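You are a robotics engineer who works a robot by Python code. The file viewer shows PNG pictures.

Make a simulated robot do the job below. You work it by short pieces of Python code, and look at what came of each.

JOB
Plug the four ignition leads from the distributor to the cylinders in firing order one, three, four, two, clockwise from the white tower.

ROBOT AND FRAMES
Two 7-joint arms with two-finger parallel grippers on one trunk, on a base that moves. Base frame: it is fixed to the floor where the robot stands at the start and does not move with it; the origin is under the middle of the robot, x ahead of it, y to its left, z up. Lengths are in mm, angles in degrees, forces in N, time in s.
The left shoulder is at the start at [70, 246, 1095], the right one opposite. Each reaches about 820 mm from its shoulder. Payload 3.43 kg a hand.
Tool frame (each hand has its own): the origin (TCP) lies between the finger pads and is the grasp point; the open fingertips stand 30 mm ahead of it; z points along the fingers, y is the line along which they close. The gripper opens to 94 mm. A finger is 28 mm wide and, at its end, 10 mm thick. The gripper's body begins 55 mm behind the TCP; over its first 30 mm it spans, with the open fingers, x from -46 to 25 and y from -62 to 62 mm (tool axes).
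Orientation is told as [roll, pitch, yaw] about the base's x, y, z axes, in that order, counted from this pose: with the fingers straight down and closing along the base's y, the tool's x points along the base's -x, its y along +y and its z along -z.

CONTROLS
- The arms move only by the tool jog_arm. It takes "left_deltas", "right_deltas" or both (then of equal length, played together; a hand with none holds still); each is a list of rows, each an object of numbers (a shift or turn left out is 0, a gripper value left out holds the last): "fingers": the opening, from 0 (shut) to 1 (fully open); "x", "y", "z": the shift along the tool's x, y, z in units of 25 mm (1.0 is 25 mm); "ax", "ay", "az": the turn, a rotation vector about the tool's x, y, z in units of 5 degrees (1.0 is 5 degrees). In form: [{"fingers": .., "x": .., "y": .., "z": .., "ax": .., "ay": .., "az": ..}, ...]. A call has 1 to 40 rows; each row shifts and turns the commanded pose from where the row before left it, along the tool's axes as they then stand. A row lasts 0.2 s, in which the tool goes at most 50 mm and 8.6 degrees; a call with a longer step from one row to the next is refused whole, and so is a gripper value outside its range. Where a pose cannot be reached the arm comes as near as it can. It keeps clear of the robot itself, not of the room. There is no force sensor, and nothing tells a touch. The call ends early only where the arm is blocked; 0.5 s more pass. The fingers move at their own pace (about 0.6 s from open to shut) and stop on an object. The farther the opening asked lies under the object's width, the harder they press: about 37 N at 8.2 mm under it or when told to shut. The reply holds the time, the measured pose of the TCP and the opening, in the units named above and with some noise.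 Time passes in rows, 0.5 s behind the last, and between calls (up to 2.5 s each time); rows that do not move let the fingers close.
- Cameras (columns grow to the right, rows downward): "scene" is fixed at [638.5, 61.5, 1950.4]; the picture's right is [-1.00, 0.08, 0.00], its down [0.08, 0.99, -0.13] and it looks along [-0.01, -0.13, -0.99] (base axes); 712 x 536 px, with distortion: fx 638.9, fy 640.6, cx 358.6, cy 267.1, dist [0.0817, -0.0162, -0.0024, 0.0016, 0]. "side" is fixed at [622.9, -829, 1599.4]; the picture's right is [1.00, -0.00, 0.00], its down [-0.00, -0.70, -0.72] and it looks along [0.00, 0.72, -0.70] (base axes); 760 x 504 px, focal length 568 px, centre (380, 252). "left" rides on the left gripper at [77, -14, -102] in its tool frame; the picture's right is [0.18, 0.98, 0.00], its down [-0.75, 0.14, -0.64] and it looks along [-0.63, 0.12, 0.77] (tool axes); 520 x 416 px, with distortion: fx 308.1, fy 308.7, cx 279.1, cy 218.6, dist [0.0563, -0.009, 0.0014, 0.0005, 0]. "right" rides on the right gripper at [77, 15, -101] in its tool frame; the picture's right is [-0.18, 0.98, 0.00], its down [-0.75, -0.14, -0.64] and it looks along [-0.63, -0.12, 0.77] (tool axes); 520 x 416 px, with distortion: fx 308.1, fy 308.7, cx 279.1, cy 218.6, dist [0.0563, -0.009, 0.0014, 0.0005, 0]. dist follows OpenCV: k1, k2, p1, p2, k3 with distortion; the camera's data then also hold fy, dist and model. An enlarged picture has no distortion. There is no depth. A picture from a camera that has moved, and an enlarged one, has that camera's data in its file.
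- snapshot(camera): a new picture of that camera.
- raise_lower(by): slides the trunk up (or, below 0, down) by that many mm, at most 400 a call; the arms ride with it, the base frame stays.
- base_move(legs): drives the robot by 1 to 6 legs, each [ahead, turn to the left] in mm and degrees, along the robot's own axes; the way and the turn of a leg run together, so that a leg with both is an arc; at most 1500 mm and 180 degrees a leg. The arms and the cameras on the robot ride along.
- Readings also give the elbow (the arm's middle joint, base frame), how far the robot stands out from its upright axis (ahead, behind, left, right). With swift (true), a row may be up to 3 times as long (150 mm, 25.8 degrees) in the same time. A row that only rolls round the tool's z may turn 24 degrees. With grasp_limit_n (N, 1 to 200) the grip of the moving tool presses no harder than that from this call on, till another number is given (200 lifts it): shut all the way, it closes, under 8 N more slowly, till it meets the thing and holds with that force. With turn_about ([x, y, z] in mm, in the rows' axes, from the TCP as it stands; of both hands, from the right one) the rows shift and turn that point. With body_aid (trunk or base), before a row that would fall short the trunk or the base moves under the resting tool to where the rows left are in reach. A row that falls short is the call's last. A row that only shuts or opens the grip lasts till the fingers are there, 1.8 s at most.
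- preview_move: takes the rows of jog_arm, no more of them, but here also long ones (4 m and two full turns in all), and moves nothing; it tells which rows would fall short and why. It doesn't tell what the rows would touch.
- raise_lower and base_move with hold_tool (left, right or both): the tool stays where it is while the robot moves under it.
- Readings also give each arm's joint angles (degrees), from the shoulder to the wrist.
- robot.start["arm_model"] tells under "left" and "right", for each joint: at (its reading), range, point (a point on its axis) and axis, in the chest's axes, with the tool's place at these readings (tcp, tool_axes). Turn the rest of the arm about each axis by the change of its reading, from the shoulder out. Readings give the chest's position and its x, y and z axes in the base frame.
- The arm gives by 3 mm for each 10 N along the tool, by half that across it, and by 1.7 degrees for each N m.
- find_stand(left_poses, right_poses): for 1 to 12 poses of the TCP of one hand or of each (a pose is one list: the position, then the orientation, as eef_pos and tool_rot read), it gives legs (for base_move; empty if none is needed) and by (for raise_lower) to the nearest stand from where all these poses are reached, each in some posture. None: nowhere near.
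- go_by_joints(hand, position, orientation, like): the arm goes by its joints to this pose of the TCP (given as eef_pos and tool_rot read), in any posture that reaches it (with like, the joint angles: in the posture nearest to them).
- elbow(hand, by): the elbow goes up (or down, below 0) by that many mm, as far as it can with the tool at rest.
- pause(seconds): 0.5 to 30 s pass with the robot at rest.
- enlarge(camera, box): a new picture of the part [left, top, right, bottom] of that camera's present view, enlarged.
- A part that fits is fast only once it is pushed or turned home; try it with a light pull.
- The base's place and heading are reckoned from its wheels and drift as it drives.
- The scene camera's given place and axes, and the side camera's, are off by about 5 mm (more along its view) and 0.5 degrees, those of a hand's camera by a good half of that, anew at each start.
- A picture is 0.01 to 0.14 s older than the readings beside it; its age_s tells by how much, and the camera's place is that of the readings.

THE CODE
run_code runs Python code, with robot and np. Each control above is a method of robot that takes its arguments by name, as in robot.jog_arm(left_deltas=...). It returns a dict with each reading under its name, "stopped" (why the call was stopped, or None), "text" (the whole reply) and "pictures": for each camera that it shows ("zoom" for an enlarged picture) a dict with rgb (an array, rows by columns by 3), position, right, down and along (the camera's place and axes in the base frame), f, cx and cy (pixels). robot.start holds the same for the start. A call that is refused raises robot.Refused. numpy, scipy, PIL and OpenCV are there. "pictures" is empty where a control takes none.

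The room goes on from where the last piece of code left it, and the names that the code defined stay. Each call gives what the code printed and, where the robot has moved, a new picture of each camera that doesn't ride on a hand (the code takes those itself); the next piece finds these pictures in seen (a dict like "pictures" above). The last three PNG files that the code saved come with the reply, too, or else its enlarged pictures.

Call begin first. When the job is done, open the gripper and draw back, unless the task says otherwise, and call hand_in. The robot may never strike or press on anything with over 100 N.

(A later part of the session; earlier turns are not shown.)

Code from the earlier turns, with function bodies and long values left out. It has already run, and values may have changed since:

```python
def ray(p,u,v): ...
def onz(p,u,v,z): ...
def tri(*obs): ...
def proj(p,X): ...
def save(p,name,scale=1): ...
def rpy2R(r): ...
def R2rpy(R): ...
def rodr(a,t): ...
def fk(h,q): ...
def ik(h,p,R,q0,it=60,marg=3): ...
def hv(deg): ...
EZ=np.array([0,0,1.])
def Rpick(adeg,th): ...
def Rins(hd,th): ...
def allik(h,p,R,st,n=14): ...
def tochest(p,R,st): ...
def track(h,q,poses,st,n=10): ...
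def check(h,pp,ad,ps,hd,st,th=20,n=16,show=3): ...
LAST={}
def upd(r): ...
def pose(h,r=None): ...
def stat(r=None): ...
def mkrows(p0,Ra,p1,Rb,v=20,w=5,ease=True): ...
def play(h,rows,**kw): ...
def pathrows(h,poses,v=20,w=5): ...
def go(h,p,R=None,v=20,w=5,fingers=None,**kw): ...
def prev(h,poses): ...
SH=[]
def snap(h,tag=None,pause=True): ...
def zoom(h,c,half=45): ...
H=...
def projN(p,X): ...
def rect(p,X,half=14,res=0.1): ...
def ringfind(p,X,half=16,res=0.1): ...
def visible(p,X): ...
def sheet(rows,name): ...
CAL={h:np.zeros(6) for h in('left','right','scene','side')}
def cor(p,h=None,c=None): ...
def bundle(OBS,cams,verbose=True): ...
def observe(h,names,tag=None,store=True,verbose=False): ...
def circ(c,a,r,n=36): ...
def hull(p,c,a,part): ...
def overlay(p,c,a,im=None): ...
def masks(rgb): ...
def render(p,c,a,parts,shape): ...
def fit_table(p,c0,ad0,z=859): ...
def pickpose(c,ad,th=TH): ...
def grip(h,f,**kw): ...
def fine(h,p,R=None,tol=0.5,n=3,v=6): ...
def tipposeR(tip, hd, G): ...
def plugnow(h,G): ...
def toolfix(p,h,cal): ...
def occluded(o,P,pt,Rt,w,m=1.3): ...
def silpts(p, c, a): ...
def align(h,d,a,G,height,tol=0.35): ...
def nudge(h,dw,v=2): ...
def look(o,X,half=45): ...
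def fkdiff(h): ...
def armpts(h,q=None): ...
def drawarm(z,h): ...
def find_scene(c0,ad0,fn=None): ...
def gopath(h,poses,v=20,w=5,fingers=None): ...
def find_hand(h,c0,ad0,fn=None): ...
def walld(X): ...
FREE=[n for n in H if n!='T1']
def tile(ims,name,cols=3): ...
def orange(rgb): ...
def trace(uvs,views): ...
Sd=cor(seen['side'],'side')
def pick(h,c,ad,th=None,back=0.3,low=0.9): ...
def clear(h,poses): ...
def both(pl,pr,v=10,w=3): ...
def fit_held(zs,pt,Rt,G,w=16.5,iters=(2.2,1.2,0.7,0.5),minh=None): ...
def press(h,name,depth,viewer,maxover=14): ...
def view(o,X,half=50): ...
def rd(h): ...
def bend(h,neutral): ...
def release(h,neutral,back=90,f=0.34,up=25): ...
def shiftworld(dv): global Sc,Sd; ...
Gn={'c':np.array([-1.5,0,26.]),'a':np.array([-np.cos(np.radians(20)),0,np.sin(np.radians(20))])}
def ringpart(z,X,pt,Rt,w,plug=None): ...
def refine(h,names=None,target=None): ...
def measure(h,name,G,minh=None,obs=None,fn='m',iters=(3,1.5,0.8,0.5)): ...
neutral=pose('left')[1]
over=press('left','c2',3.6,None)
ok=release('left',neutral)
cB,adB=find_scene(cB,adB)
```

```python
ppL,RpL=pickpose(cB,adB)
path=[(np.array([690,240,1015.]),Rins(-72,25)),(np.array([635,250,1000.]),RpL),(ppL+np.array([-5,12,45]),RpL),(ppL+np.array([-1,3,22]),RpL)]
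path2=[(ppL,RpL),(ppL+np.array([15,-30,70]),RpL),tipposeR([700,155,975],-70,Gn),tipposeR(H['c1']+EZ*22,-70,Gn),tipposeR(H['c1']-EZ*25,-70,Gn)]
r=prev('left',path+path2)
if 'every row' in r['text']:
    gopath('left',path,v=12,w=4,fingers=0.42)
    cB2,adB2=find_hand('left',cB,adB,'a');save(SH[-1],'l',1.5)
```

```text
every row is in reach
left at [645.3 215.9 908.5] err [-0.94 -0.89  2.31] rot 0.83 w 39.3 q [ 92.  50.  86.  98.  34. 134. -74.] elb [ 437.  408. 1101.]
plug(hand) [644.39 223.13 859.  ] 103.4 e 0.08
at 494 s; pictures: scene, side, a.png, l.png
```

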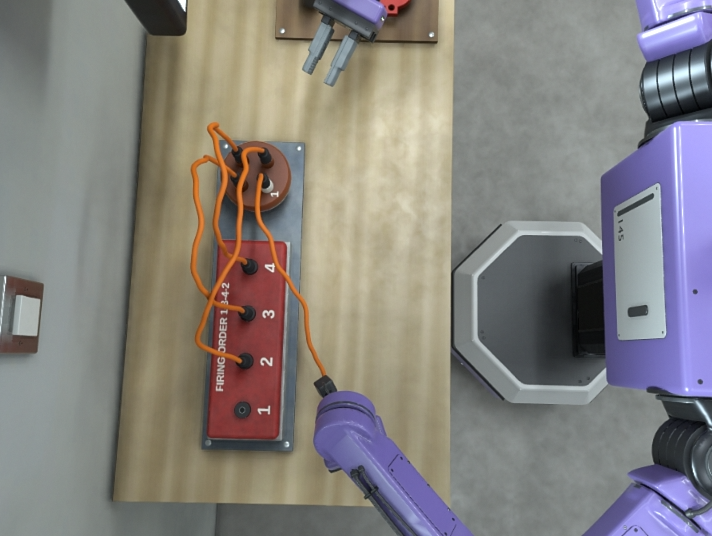

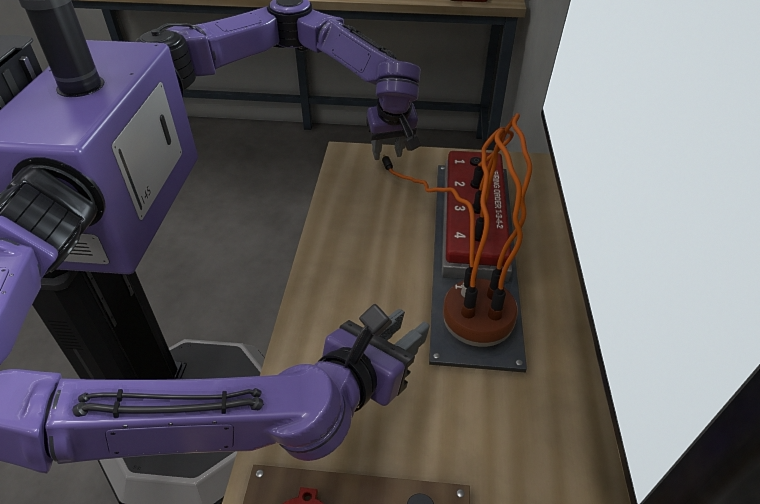

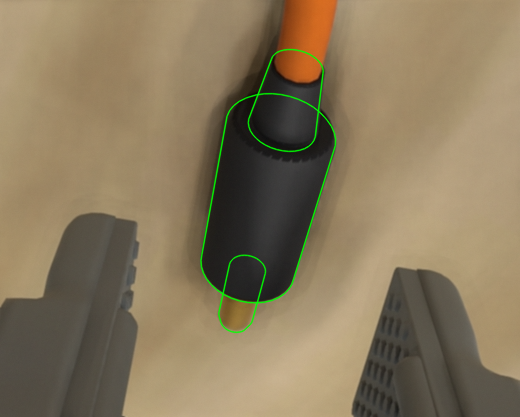

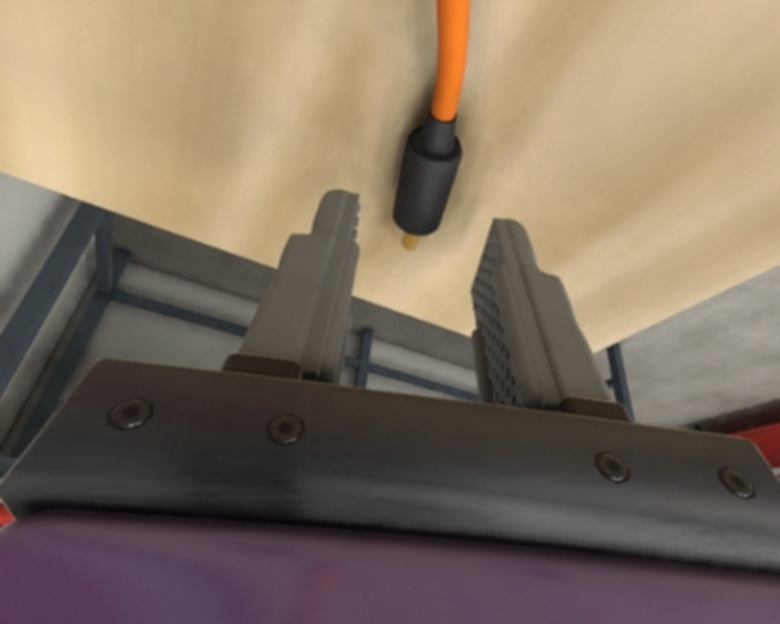

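```python
GL,ppL,RpL=pick('left',cB2,103.4,low=1.1,back=0.5)
path2=[(ppL+np.array([3,-3,15]),RpL),(ppL+np.array([15,-25,70]),RpL),tipposeR([700,160,970],-70,GL),tipposeR([795,150,962],-70,GL),tipposeR(H['c1']+EZ*22,-70,GL)]
r=prev('left',path2)
if 'every row' in r['text'] and LAST['left_grip_width']>13:
    gopath('left',path2,v=9,w=3.5)
    pt,Rt=tipposeR(H['c1']+EZ*9,-70,GL);nudge('left',pt-pose('left')[0]+np.array([-1,-0.8,0]),v=3)
    d,a,G1=measure('left','c1',GL,obs=['side','scene'])
```

```text
left at [647.3 213.8 903. ] err [ 0.42  1.14 -0.09] rot err 0.23 w 39.3 q [ 91.  49.  87.  97.  32. 135. -74.]
left at [646.2 212.5 885. ] err [-0.68 -0.16 -1.09] rot err 0.42 w 39.3 q [ 89.  49.  87.  97.  32. 132. -72.]
left moved [ 2.2  0.7 -0.8] of [ 0.68  0.16 -1.91] rot [0. 0. 0.] w 39.3
left moved [-1.2 -1.  -1. ] of [-1.06 -0.38 -0.78] rot [-0.08 -0.11 -0.03] w 39.6
err [ 0.32 -0.46  0.11]
left width 15.5 [644.7 212.5 883.2]
{'c': array([-1.37,  0.  , 26.32]), 'a': array([-0.94,  0.  ,  0.35])}
every row is in reach
left at [817.2 159.6 990.1] err [ 1.15  0.32 -0.66] rot 0.29 w 15.5 q [ 69.  49. 118.  66. 117.  66. -88.] elb [ 430.  404. 1036.]
left moved [ -1.4  -1.  -11.7] of [ -2.15  -1.12 -12.34] rot [ 0.01 -0.03 -0.01] w 15.5
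  partial ring [-0.7 -1.3  0. ] score 1646
 refine left ['c1'] [-0.93  0.52 -0.01 -0.04 -0.07 -0.  ] res 0.06755239093016907
 fit x [-0.62  0.52 -0.99] [-0.13  0.27] n [14, 78, 16] med 0.05586823215037398
 tip-hole [ 0.76  1.2  10.2 ] tilt [-0.    0.13] G {'c': array([-0.62, -0.62, 25.5 ]), 'a': array([-0.94, -0.  ,  0.34])}
at 513 s; pictures: scene, side, m.png
```

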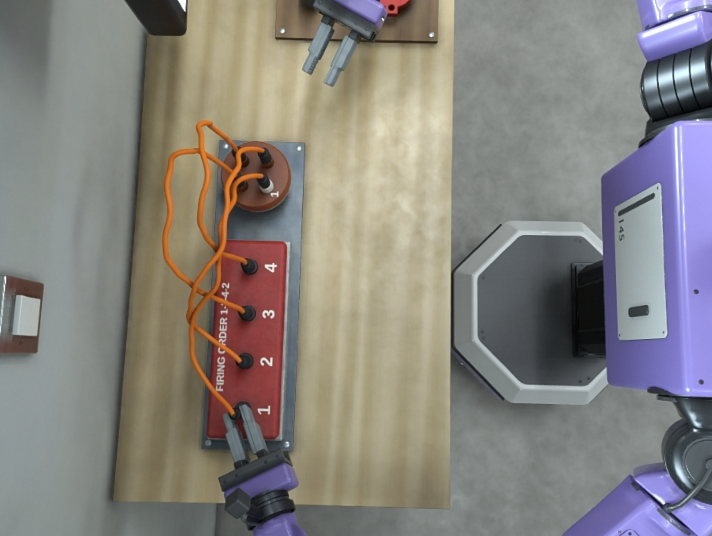

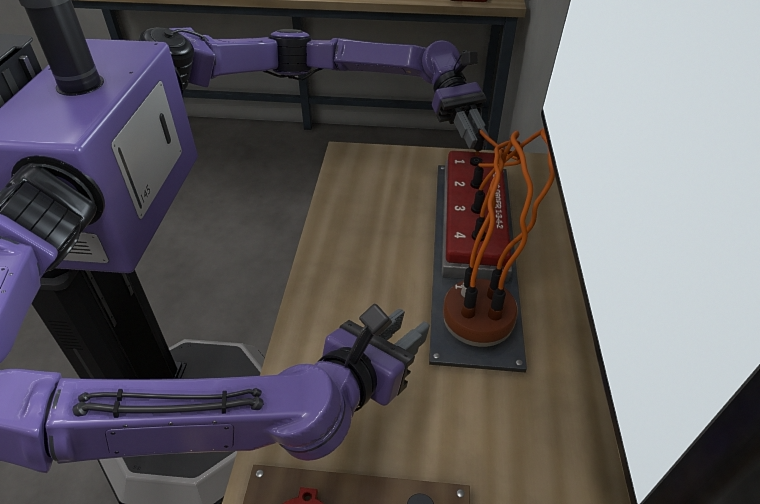

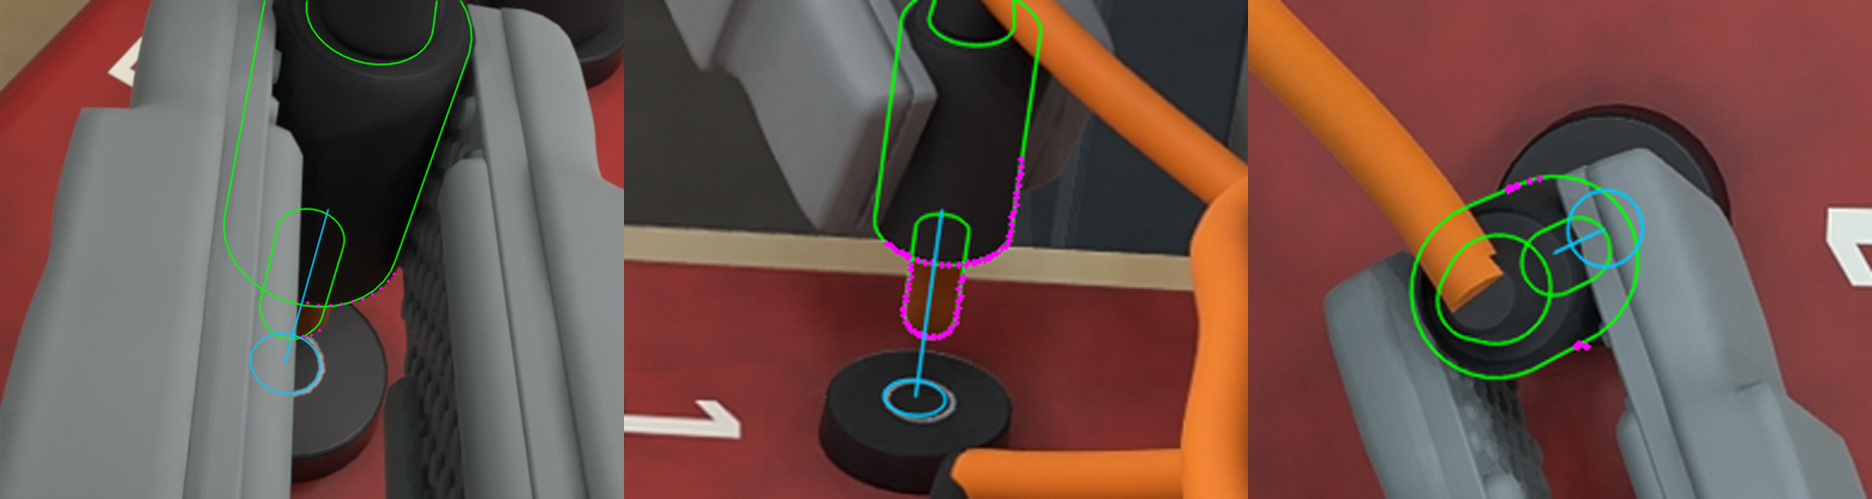

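```python
nudge('left',[-0.2,-1.1,-6.5])
d,a,G2=measure('left','c1',G1,obs=['side','scene'])
```

```text
left moved [ 1.8 -1.1 -6.5] of [-0.2 -1.1 -6.5] rot [-0.01  0.03 -0.09] w 15.5
  partial ring [-0.8 -2.6  0. ] score 1806
 refine left ['c1'] [-1.47  1.28  0.02 -0.09 -0.1  -0.01] res 0.08907536577178236
 fit x [ 0.31  0.59 -0.54] [-0.06 -0.1 ] n [10, 72, 9] med 0.08959700880616042
 tip-hole [2.29 1.31 3.57] tilt [0.08 0.11] G {'c': array([-0.31, -0.31, 24.75]), 'a': array([-0.94, -0.  ,  0.34])}
at 514 s; pictures: scene, side, m.png
```

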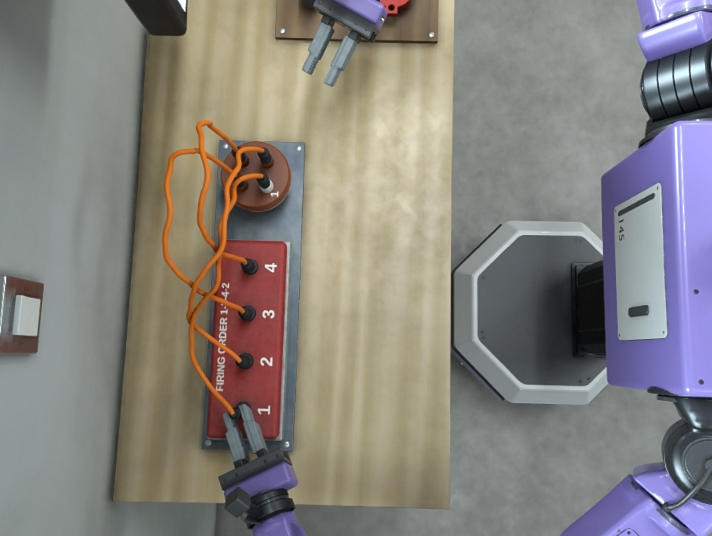

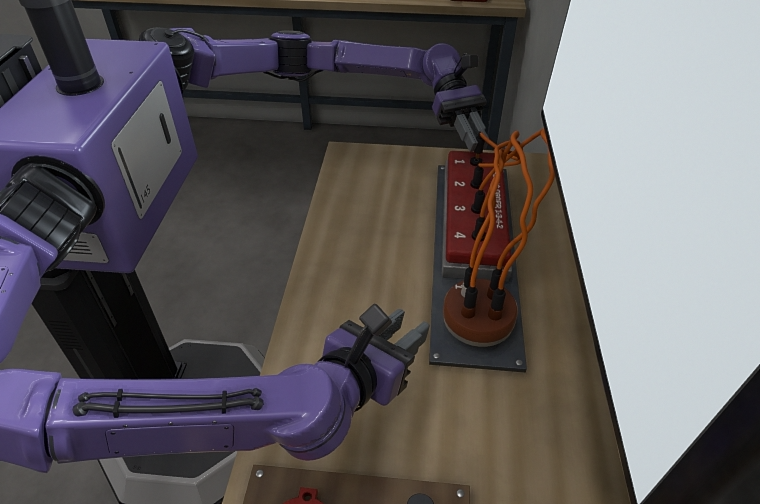

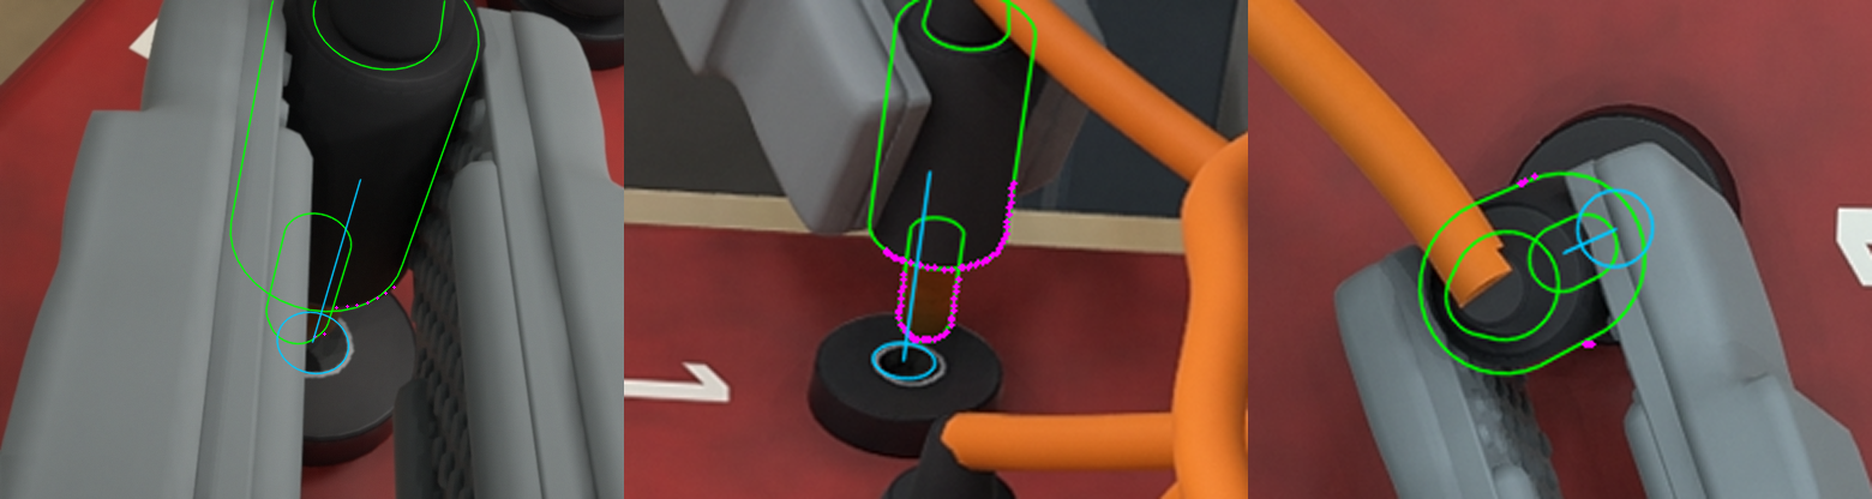

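```python
nudge('left',[-1.2,-1.1,-0.3])
d,a,G2=measure('left','c1',G1,obs=['side','scene'])
```

```text
left moved [-2.3 -1.4 -0.9] of [-1.2 -1.1 -0.3] rot [ 0.01 -0.03  0.09] w 15.5
  partial ring [-0.8 -1.1  0. ] score 1437
 refine left ['c1'] [-0.95  0.37 -0.01 -0.03 -0.07 -0.  ] res 0.06760987208076569
 fit x [-0.09 -0.82 -2.11] [-0.1   0.09] n [5, 77, 9] med 0.11096498085838642
 tip-hole [ 0.96 -2.12  4.4 ] tilt [0.07 0.24] G {'c': array([ 1.65, -0.7 , 25.54]), 'a': array([-0.94, -0.  ,  0.34])}
at 516 s; pictures: scene, side, m.png
```

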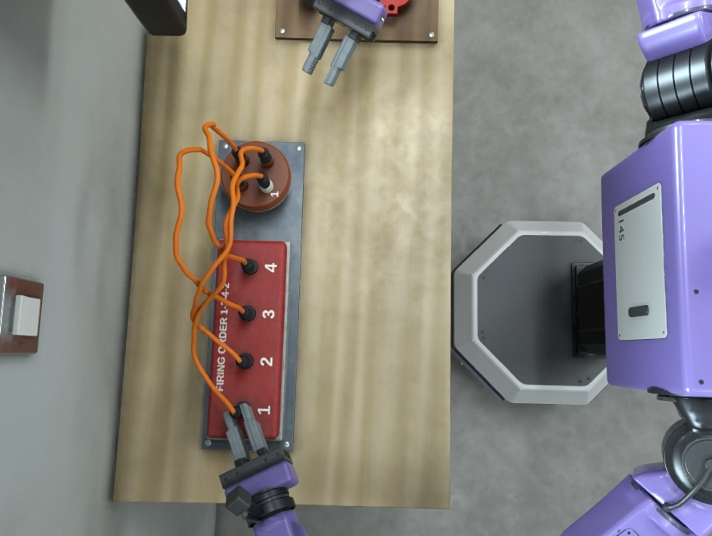

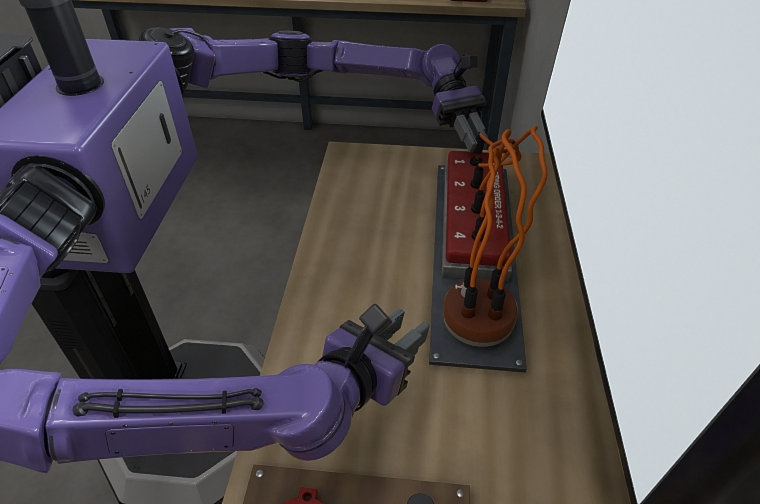

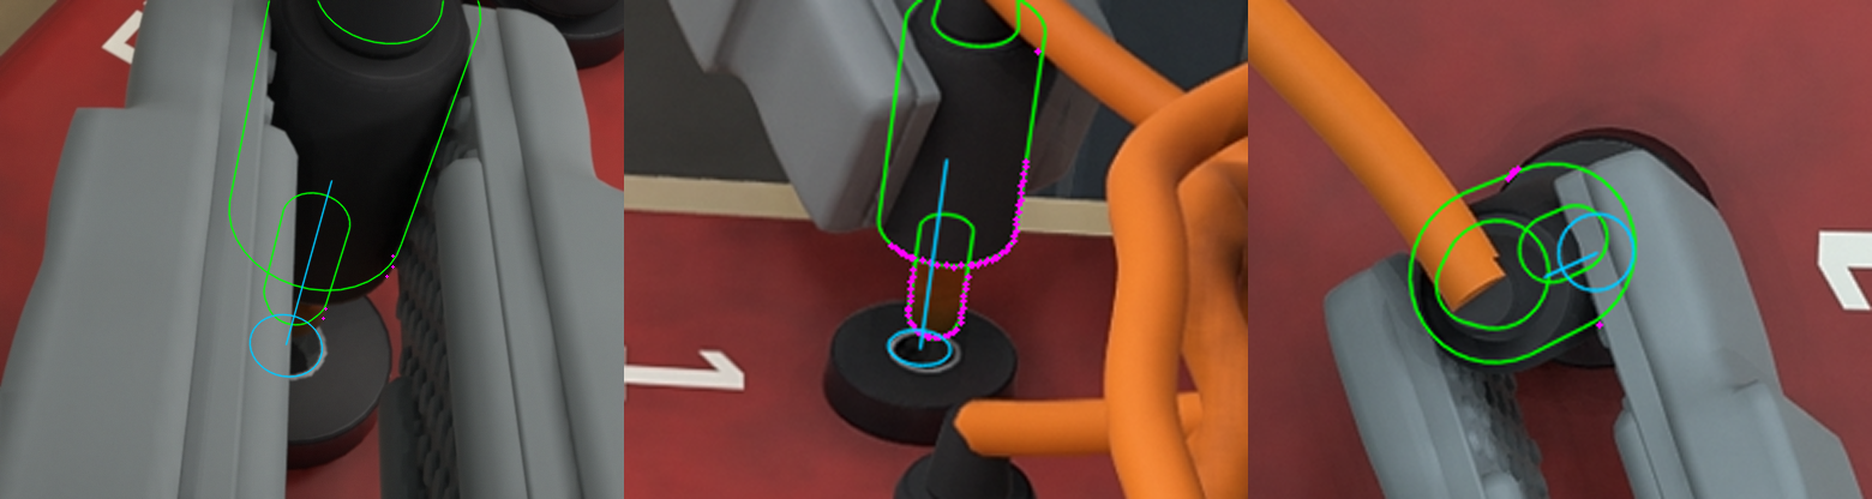

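```python
z=cor(zoom('side',proj(Sd,H['c1']),60));s,c=ringpart(z,H['c1'],None,None,None);print(s,c-H['c1'])
if s>300:
    p=seen['side'];M=np.c_[p['right'],p['down'],p['along']];CALside0=CAL['side'].copy();CAL['side']=CAL['side'].copy();CAL['side'][:3]+=M.T@(H['c1']-c)
Gs={'c':np.array([-0.6,-0.4,25.2]),'a':G1['a']}
d,a,G2=measure('left','c1',Gs,obs=['side'],iters=(2,1.2,0.8,0.5))
```

```text
2203.955235469979 [ 0.6 -0.6  0. ]
  partial ring [-0.7 -1.1  0. ] score 1400
 refine left ['c1'] [-0.87  0.4  -0.01 -0.03 -0.07 -0.  ] res 0.06361820105392008
 fit x [-0.48  0.08 -1.5 ] [-0.12  0.25] n [13, 72] med 0.05455323523774339
 tip-hole [ 0.49 -0.88  3.91] tilt [0.02 0.4 ] G {'c': array([ 0.79, -0.87, 24.61]), 'a': array([-0.94, -0.  ,  0.34])}
at 516 s; pictures: scene, side, m.png
```

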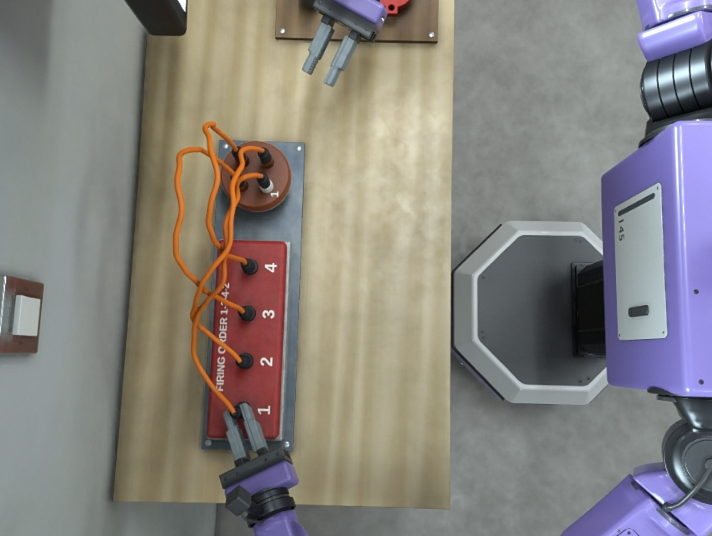

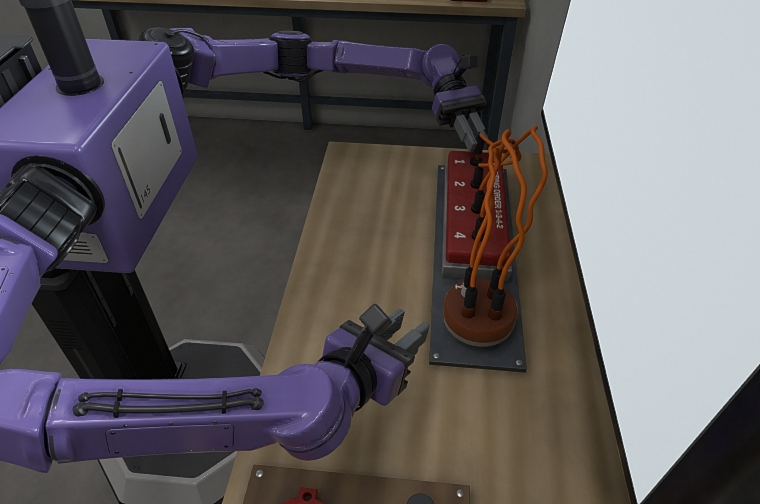

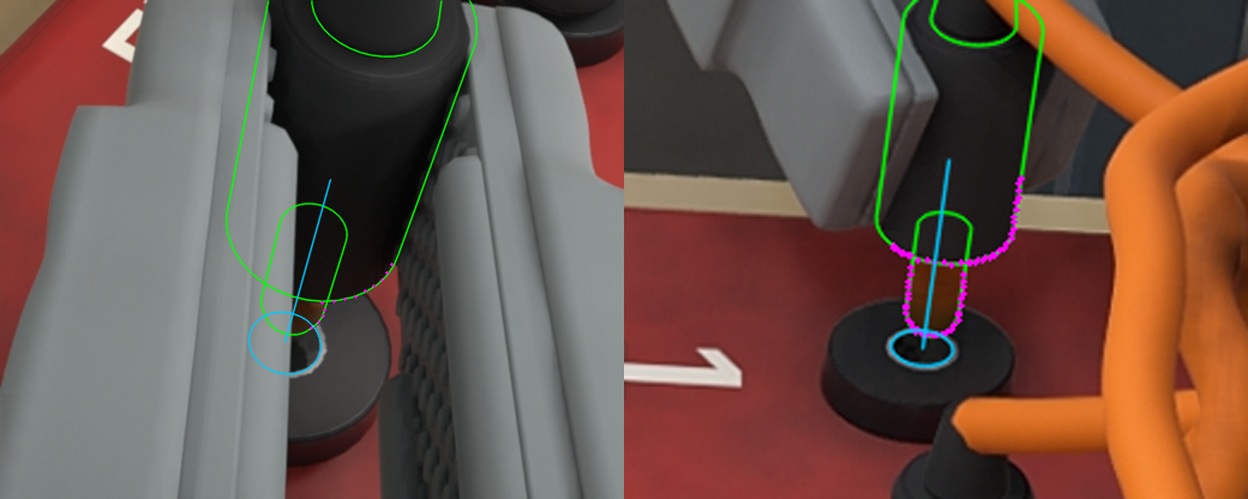

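```python
neutral=pose('left')[1]
nudge('left',[-0.5,0.3,-2.5]);nudge('left',[0,0,-6]);rd('left');print('bend',bend('left',neutral))
tile([view('left',H['c1']+EZ*15,62),view('side',H['c1']+EZ*15)],'a')
```

```text
left moved [-1.3  1.4 -1.1] of [-0.5  0.3 -2.5] rot [-0.01  0.03 -0.09] w 15.5
left moved [ 0.8  0.1 -6.1] of [ 0.  0. -6.] rot [-0.12 -0.26  0.26] w 15.5
     [814.7 157.8 963.2] [-0.1, 70.1, 110.3] chest z 1097.5
bend 0.19952063307061024
at 519 s; pictures: scene, side, a.png
```

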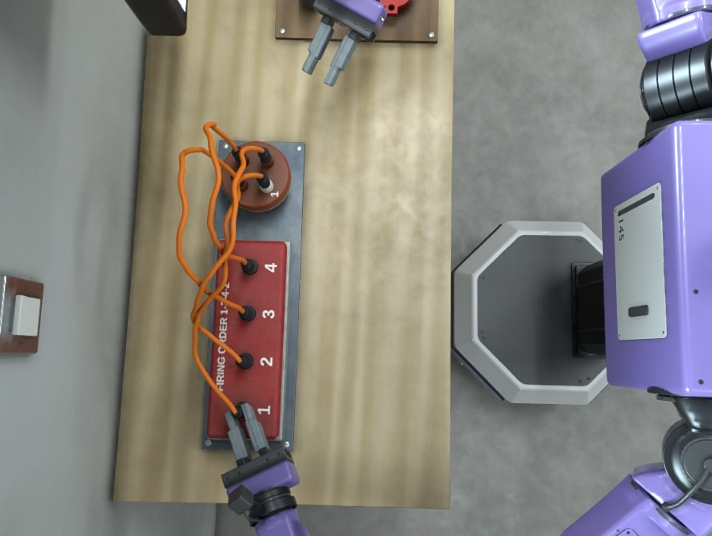

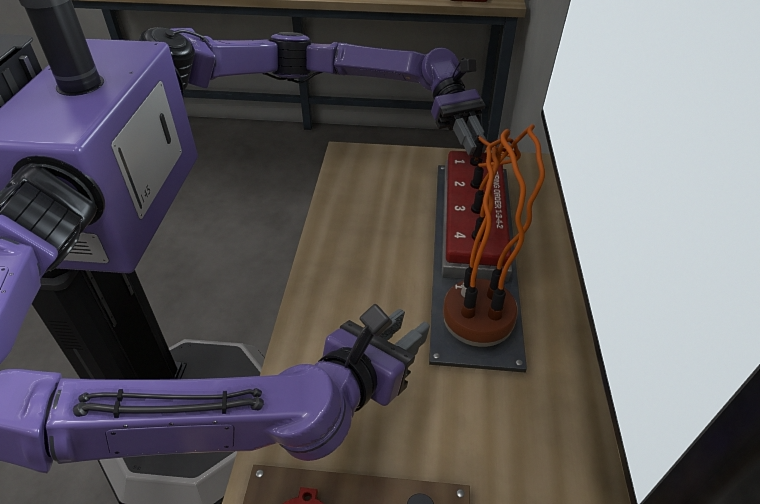

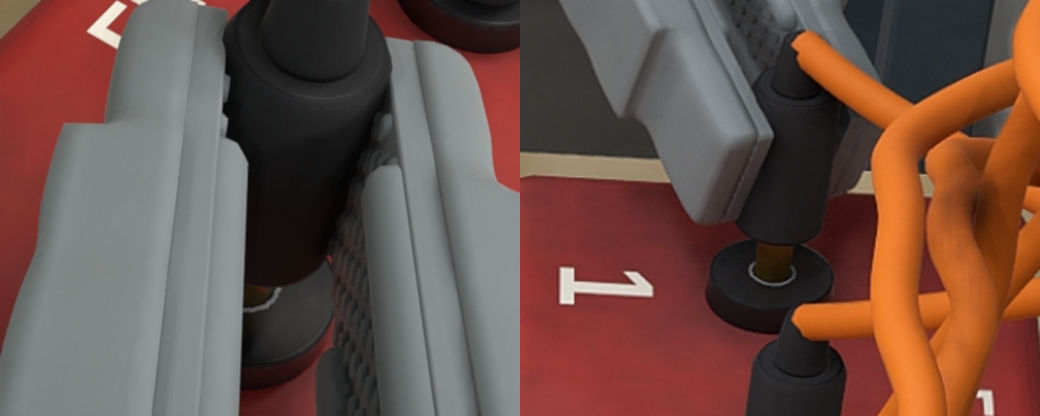

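```python
over=press('left','c1',3.2,None);print('over',over,pose('left')[0],'bend',bend('left',neutral))
tile([view('left',H['c1']+EZ*15,62),view('side',H['c1']+EZ*15)],'a')
```

```text
left moved [ 0.   0.  -6.4] of [ 0.   0.  -7.8] rot [-0.28 -0.1  -0.1 ] w 15.5
left moved [ 0.   0.7 -0.8] of [ 0.  0. -3.] rot [-0.16 -0.13 -0.01] w 15.5
   cmd 10.8 got 7.3 need 12.8 [-0.3, 70.6, 110.0]
left moved [-0.5 -1.5 -2.1] of [ 0.  0. -3.] rot [-0.04 -0.19  0.17] w 15.5
   cmd 13.8 got 9.5 need 12.8 [-0.8, 70.8, 109.7]
left moved [ 0.3  0.6 -4.1] of [ 0.  0. -3.] rot [0.19 0.07 0.  ] w 15.5
   cmd 16.8 got 13.6 need 12.8 [-1.0, 70.6, 109.6]
left moved [ 0.   0.1 -0.1] of [ 0.  0. -2.] rot [ 0.01 -0.03 -0.11] w 15.5
   last: cmd 18.8 got 13.7
over 5.099999999999955 [814.3 157.9 949.5] bend 0.7032073824527478
at 526 s; pictures: scene, side, a.png
```

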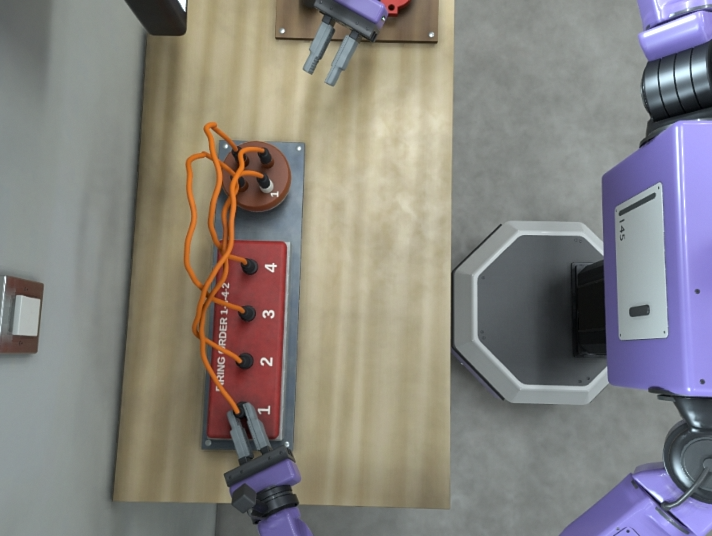

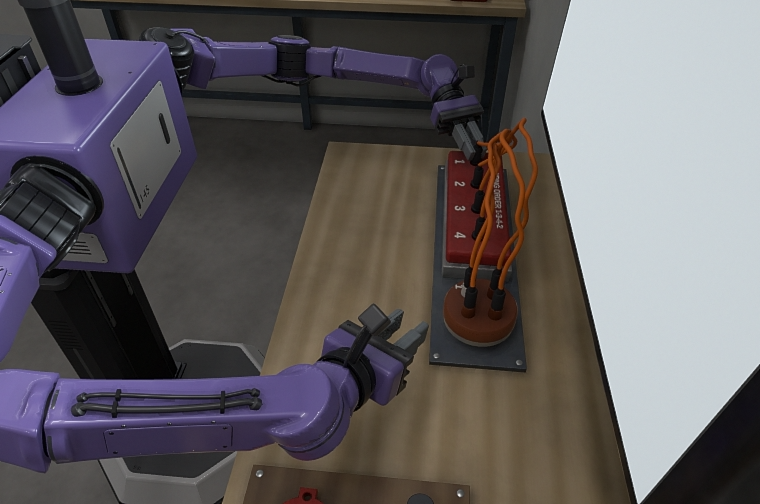

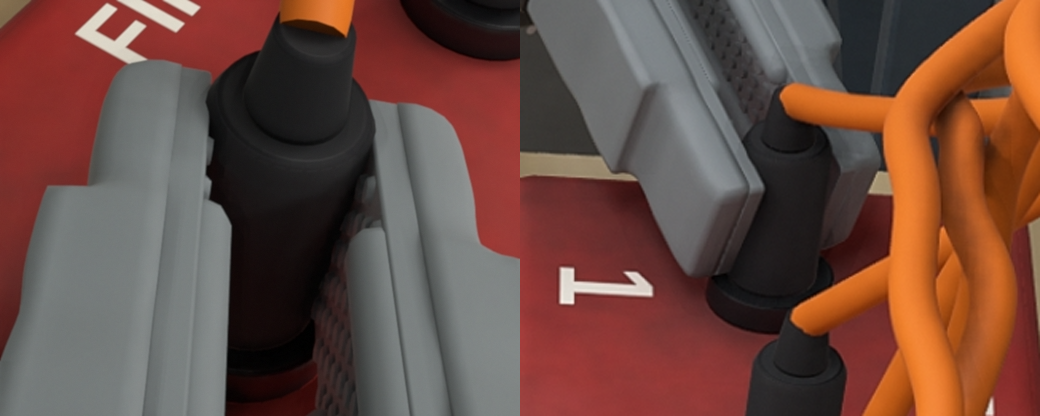

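```python
ok=release('left',neutral)
tile([view('left',H['c1']+EZ*15,55),view('side',H['c1']+EZ*15)],'a');save(SH[-1],'l',1.5)
```

```text
left moved [ 0.   0.1 -0.1] of [ 0.  0. -2.] rot [-0.19 -0.07 -0.  ] w 15.5
  extra push moved -0.10000000000002274 bend 1.0031453557284522
left moved [ 0.  -0.1  0.1] of [0. 0. 4.] rot [0.17 0.13 0.01] w 15.5
   bend 0.8 rise 0.1
left moved [ 0.3 -0.2  0.1] of [0. 0. 4.] rot [ 0.3   0.36 -0.26] w 15.5
   bend 0.4 rise 0.2
left moved [ 0.2 -0.2  0.2] of [0.  0.  3.6] rot [0.42 0.3  0.22] w 15.5
   bend -0.1 rise 0.4
left moved [ 0.  -0.1  0.2] of [0.  0.  1.2] rot [ 0.2   0.04 -0.01] w 15.5
   bend -0.3 rise 0.6
rise under light pull 0.6000000000000227
left moved [0. 0. 0.] of [ 0.  0. -2.] rot [0.  0.  0.1] w 15.5
left width 32.5 [812.8 156.5 952. ]
left at [ 784.6  236.  1007.6] err [0.98 0.01 0.12] rot err 0.0 w 32.5 q [ 67.  60. 120.  71. 120.  73. -92.]
at 535 s; pictures: scene, side, a.png, l.png
```

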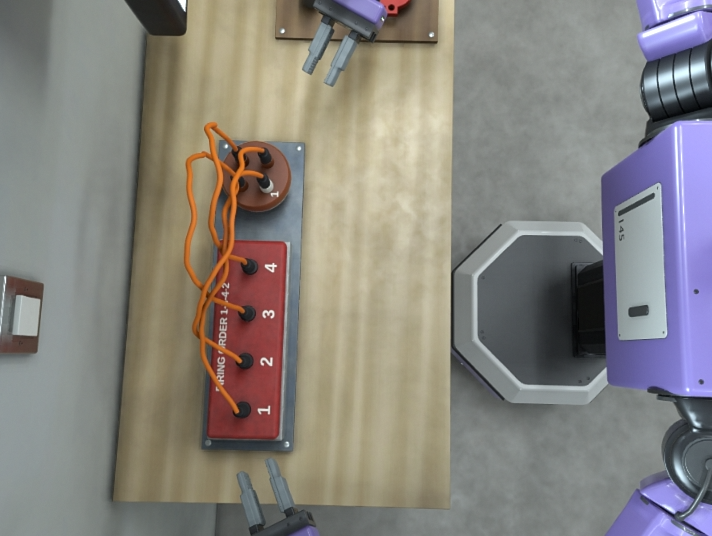

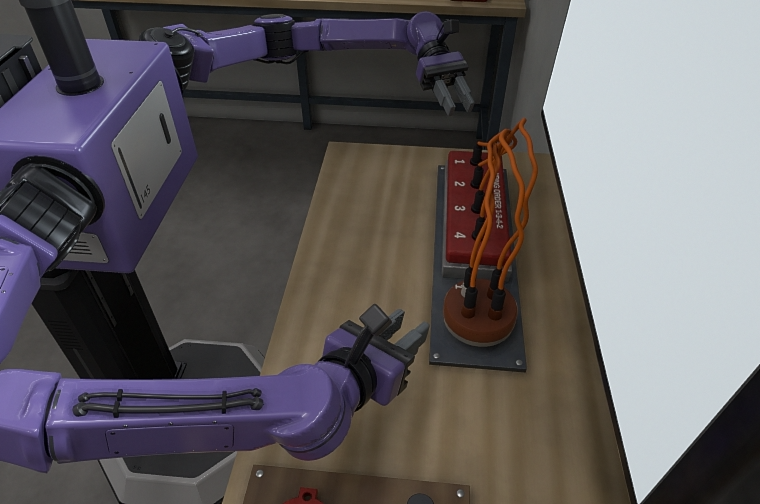

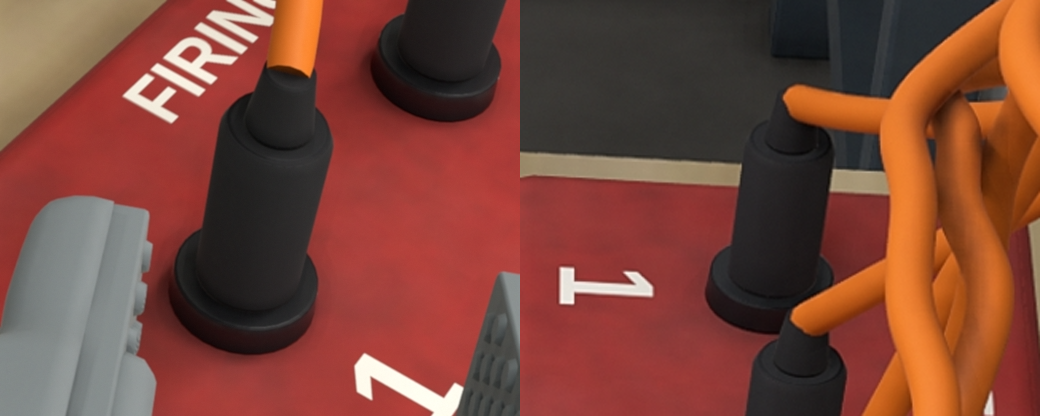

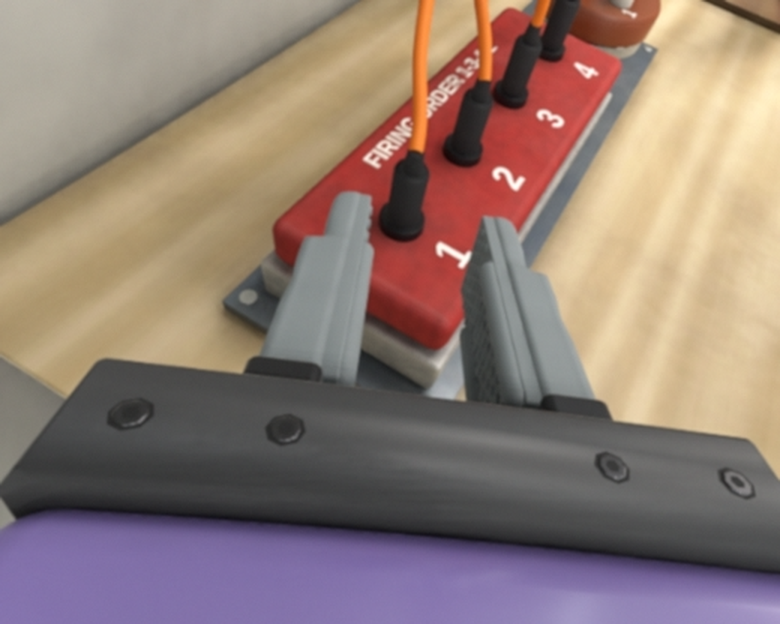

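```python
pl=[(np.array([680,220,1010.]),Rins(-55,15)),(np.array([655,70,945.]),Rins(-15,6))]
pr=[(np.array([630,-320,955.]),Rins(30,6))]
r1=prev('left',pl);r2=prev('right',pr)
if 'every row' in r1['text']: gopath('left',pl,v=14,w=4,fingers=1)
if 'every row' in r2['text']: gopath('right',pr,v=14,w=4,fingers=1)
upd(robot.pause(seconds=5))
tile([view('left',H[n]+EZ*14,44) for n in('c1','c2','c3','c4')],'a',cols=2)
save(SH[-1],'l',1.5)
p=snap('right');z=zoom('right',proj(cor(p),(H['T1']+H['T4'])/2+EZ*10),70);save(z,'b',2)
```

```text
left hand would fall short: row 9, 10, 11 (row 9: joint 5 at its end (1 is at the shoulder); short by 15.0 mm and 4.0 degrees; another posture of the arm reaches the last pose; with body_aid the robot looks for a place from which the rows are in reach)
every row is in reach
right at [ 630.7 -321.8  956.9] err [ 0.7 -1.8  1.9] rot 0.26 w 94.0 q [101.  85.  58. 121.  91. -14.  -4.] elb [ 184. -556. 1088.]
at 545 s; pictures: scene, side, a.png, l.png, b.png
```

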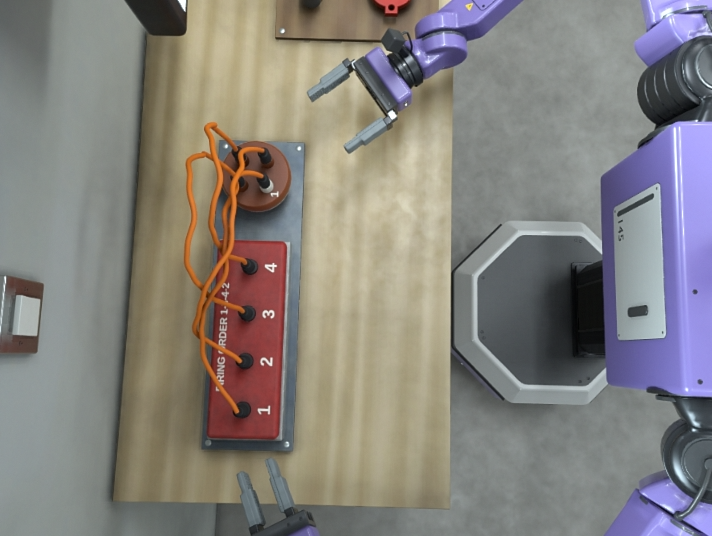

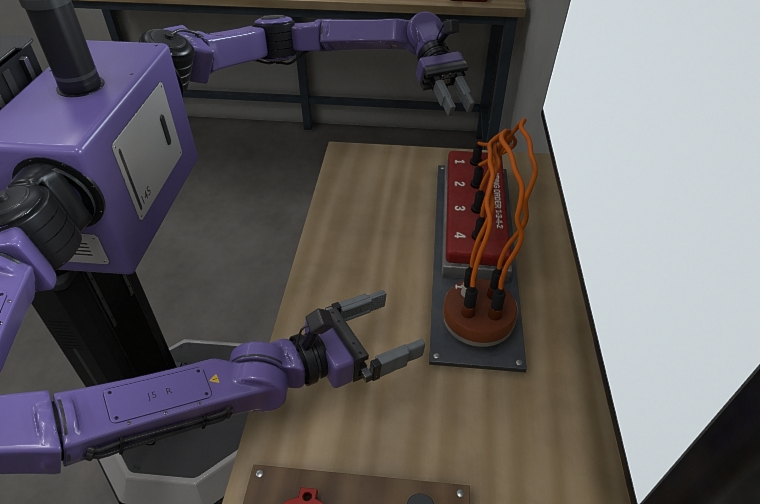

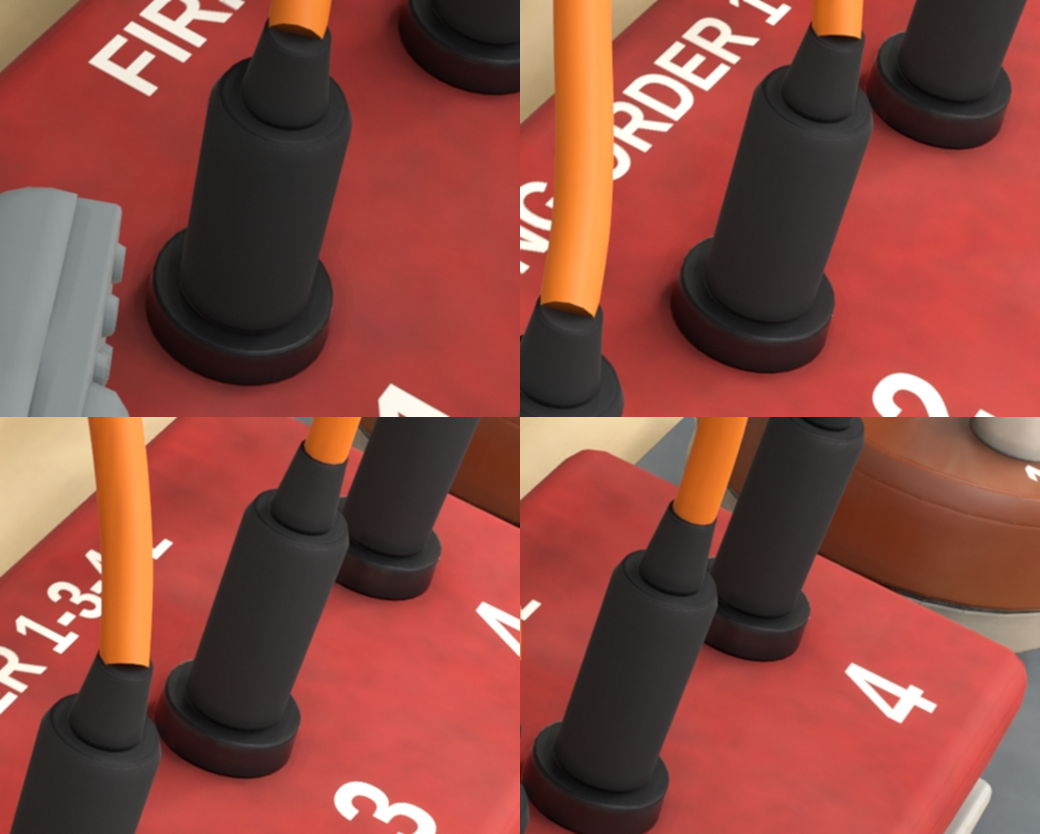

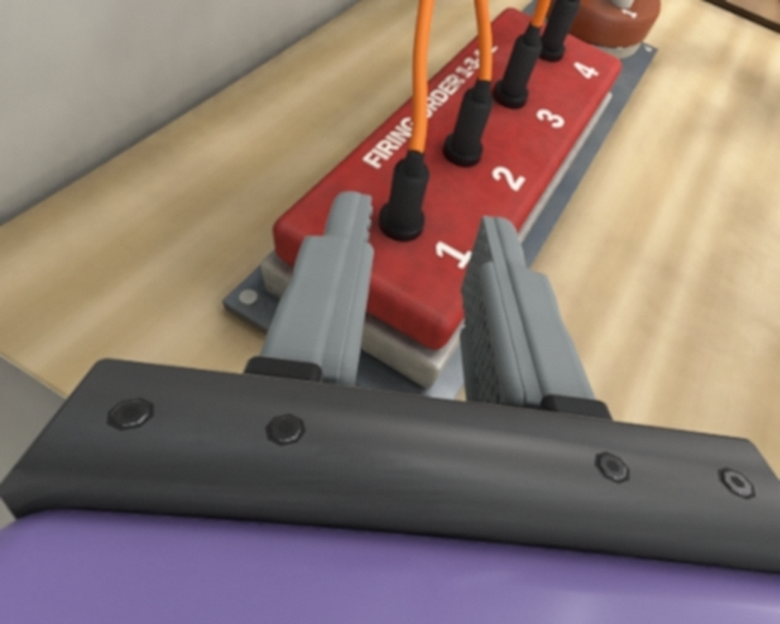

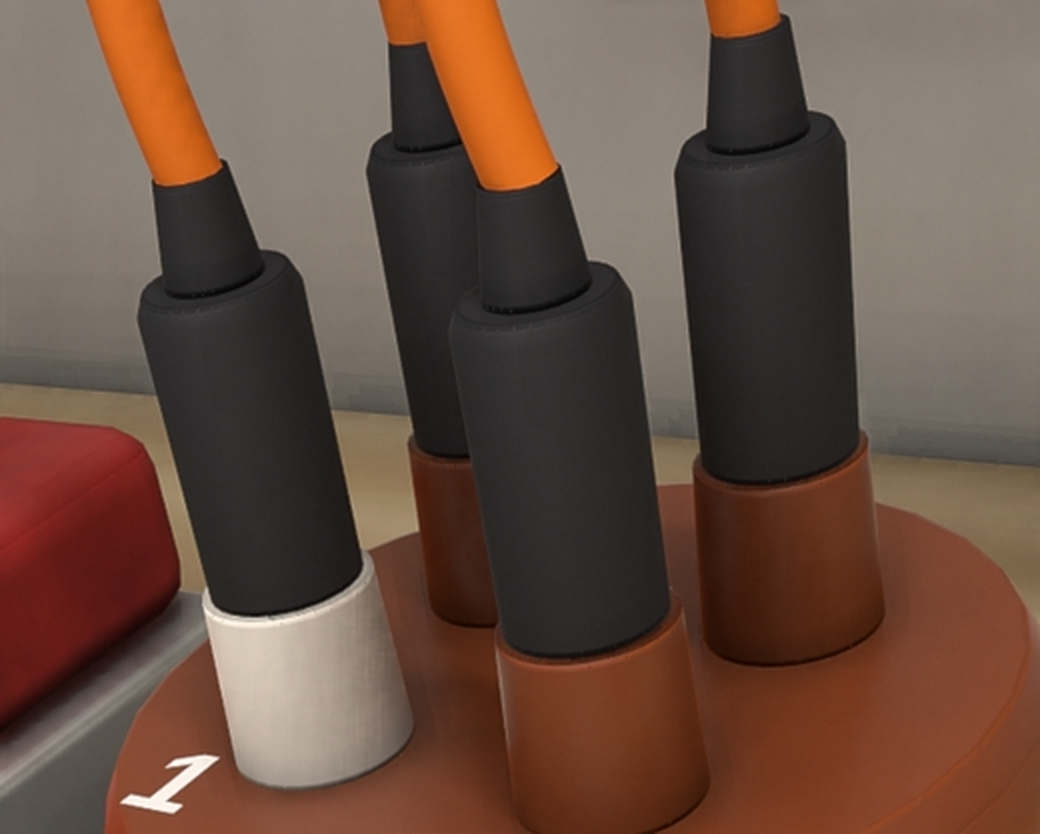

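```python
grip('left',1)
pr=[(np.array([610,-200,960.]),Rins(32,6)),(np.array([665,-90,945.]),Rins(32,6))]
r2=prev('right',pr)
if 'every row' in r2['text']:
    gopath('right',pr,v=14,w=4)
    ims=[view('right',H[n]+EZ*14,44) for n in('c1','c2','c3','c4')]
    tile([(255*(i/255.)**0.7).astype(np.uint8) for i in ims],'a',cols=2);save(SH[-1],'r',1.5)
z=robot.enlarge(camera='scene',box=[150,105,330,440])['pictures']['zoom'];save(z,'b',1.6)
```

```text
left width 93.8 [ 784.6  236.2 1007.3]
every row is in reach
right at [665.4 -87.8 944.2] err [ 0.4  2.2 -0.8] rot 0.36 w 94.0 q [ 96.  42.  61. 118. 165. -48. -48.] elb [ 375. -462. 1104.]
at 553 s; pictures: scene, side, a.png, r.png, b.png
```

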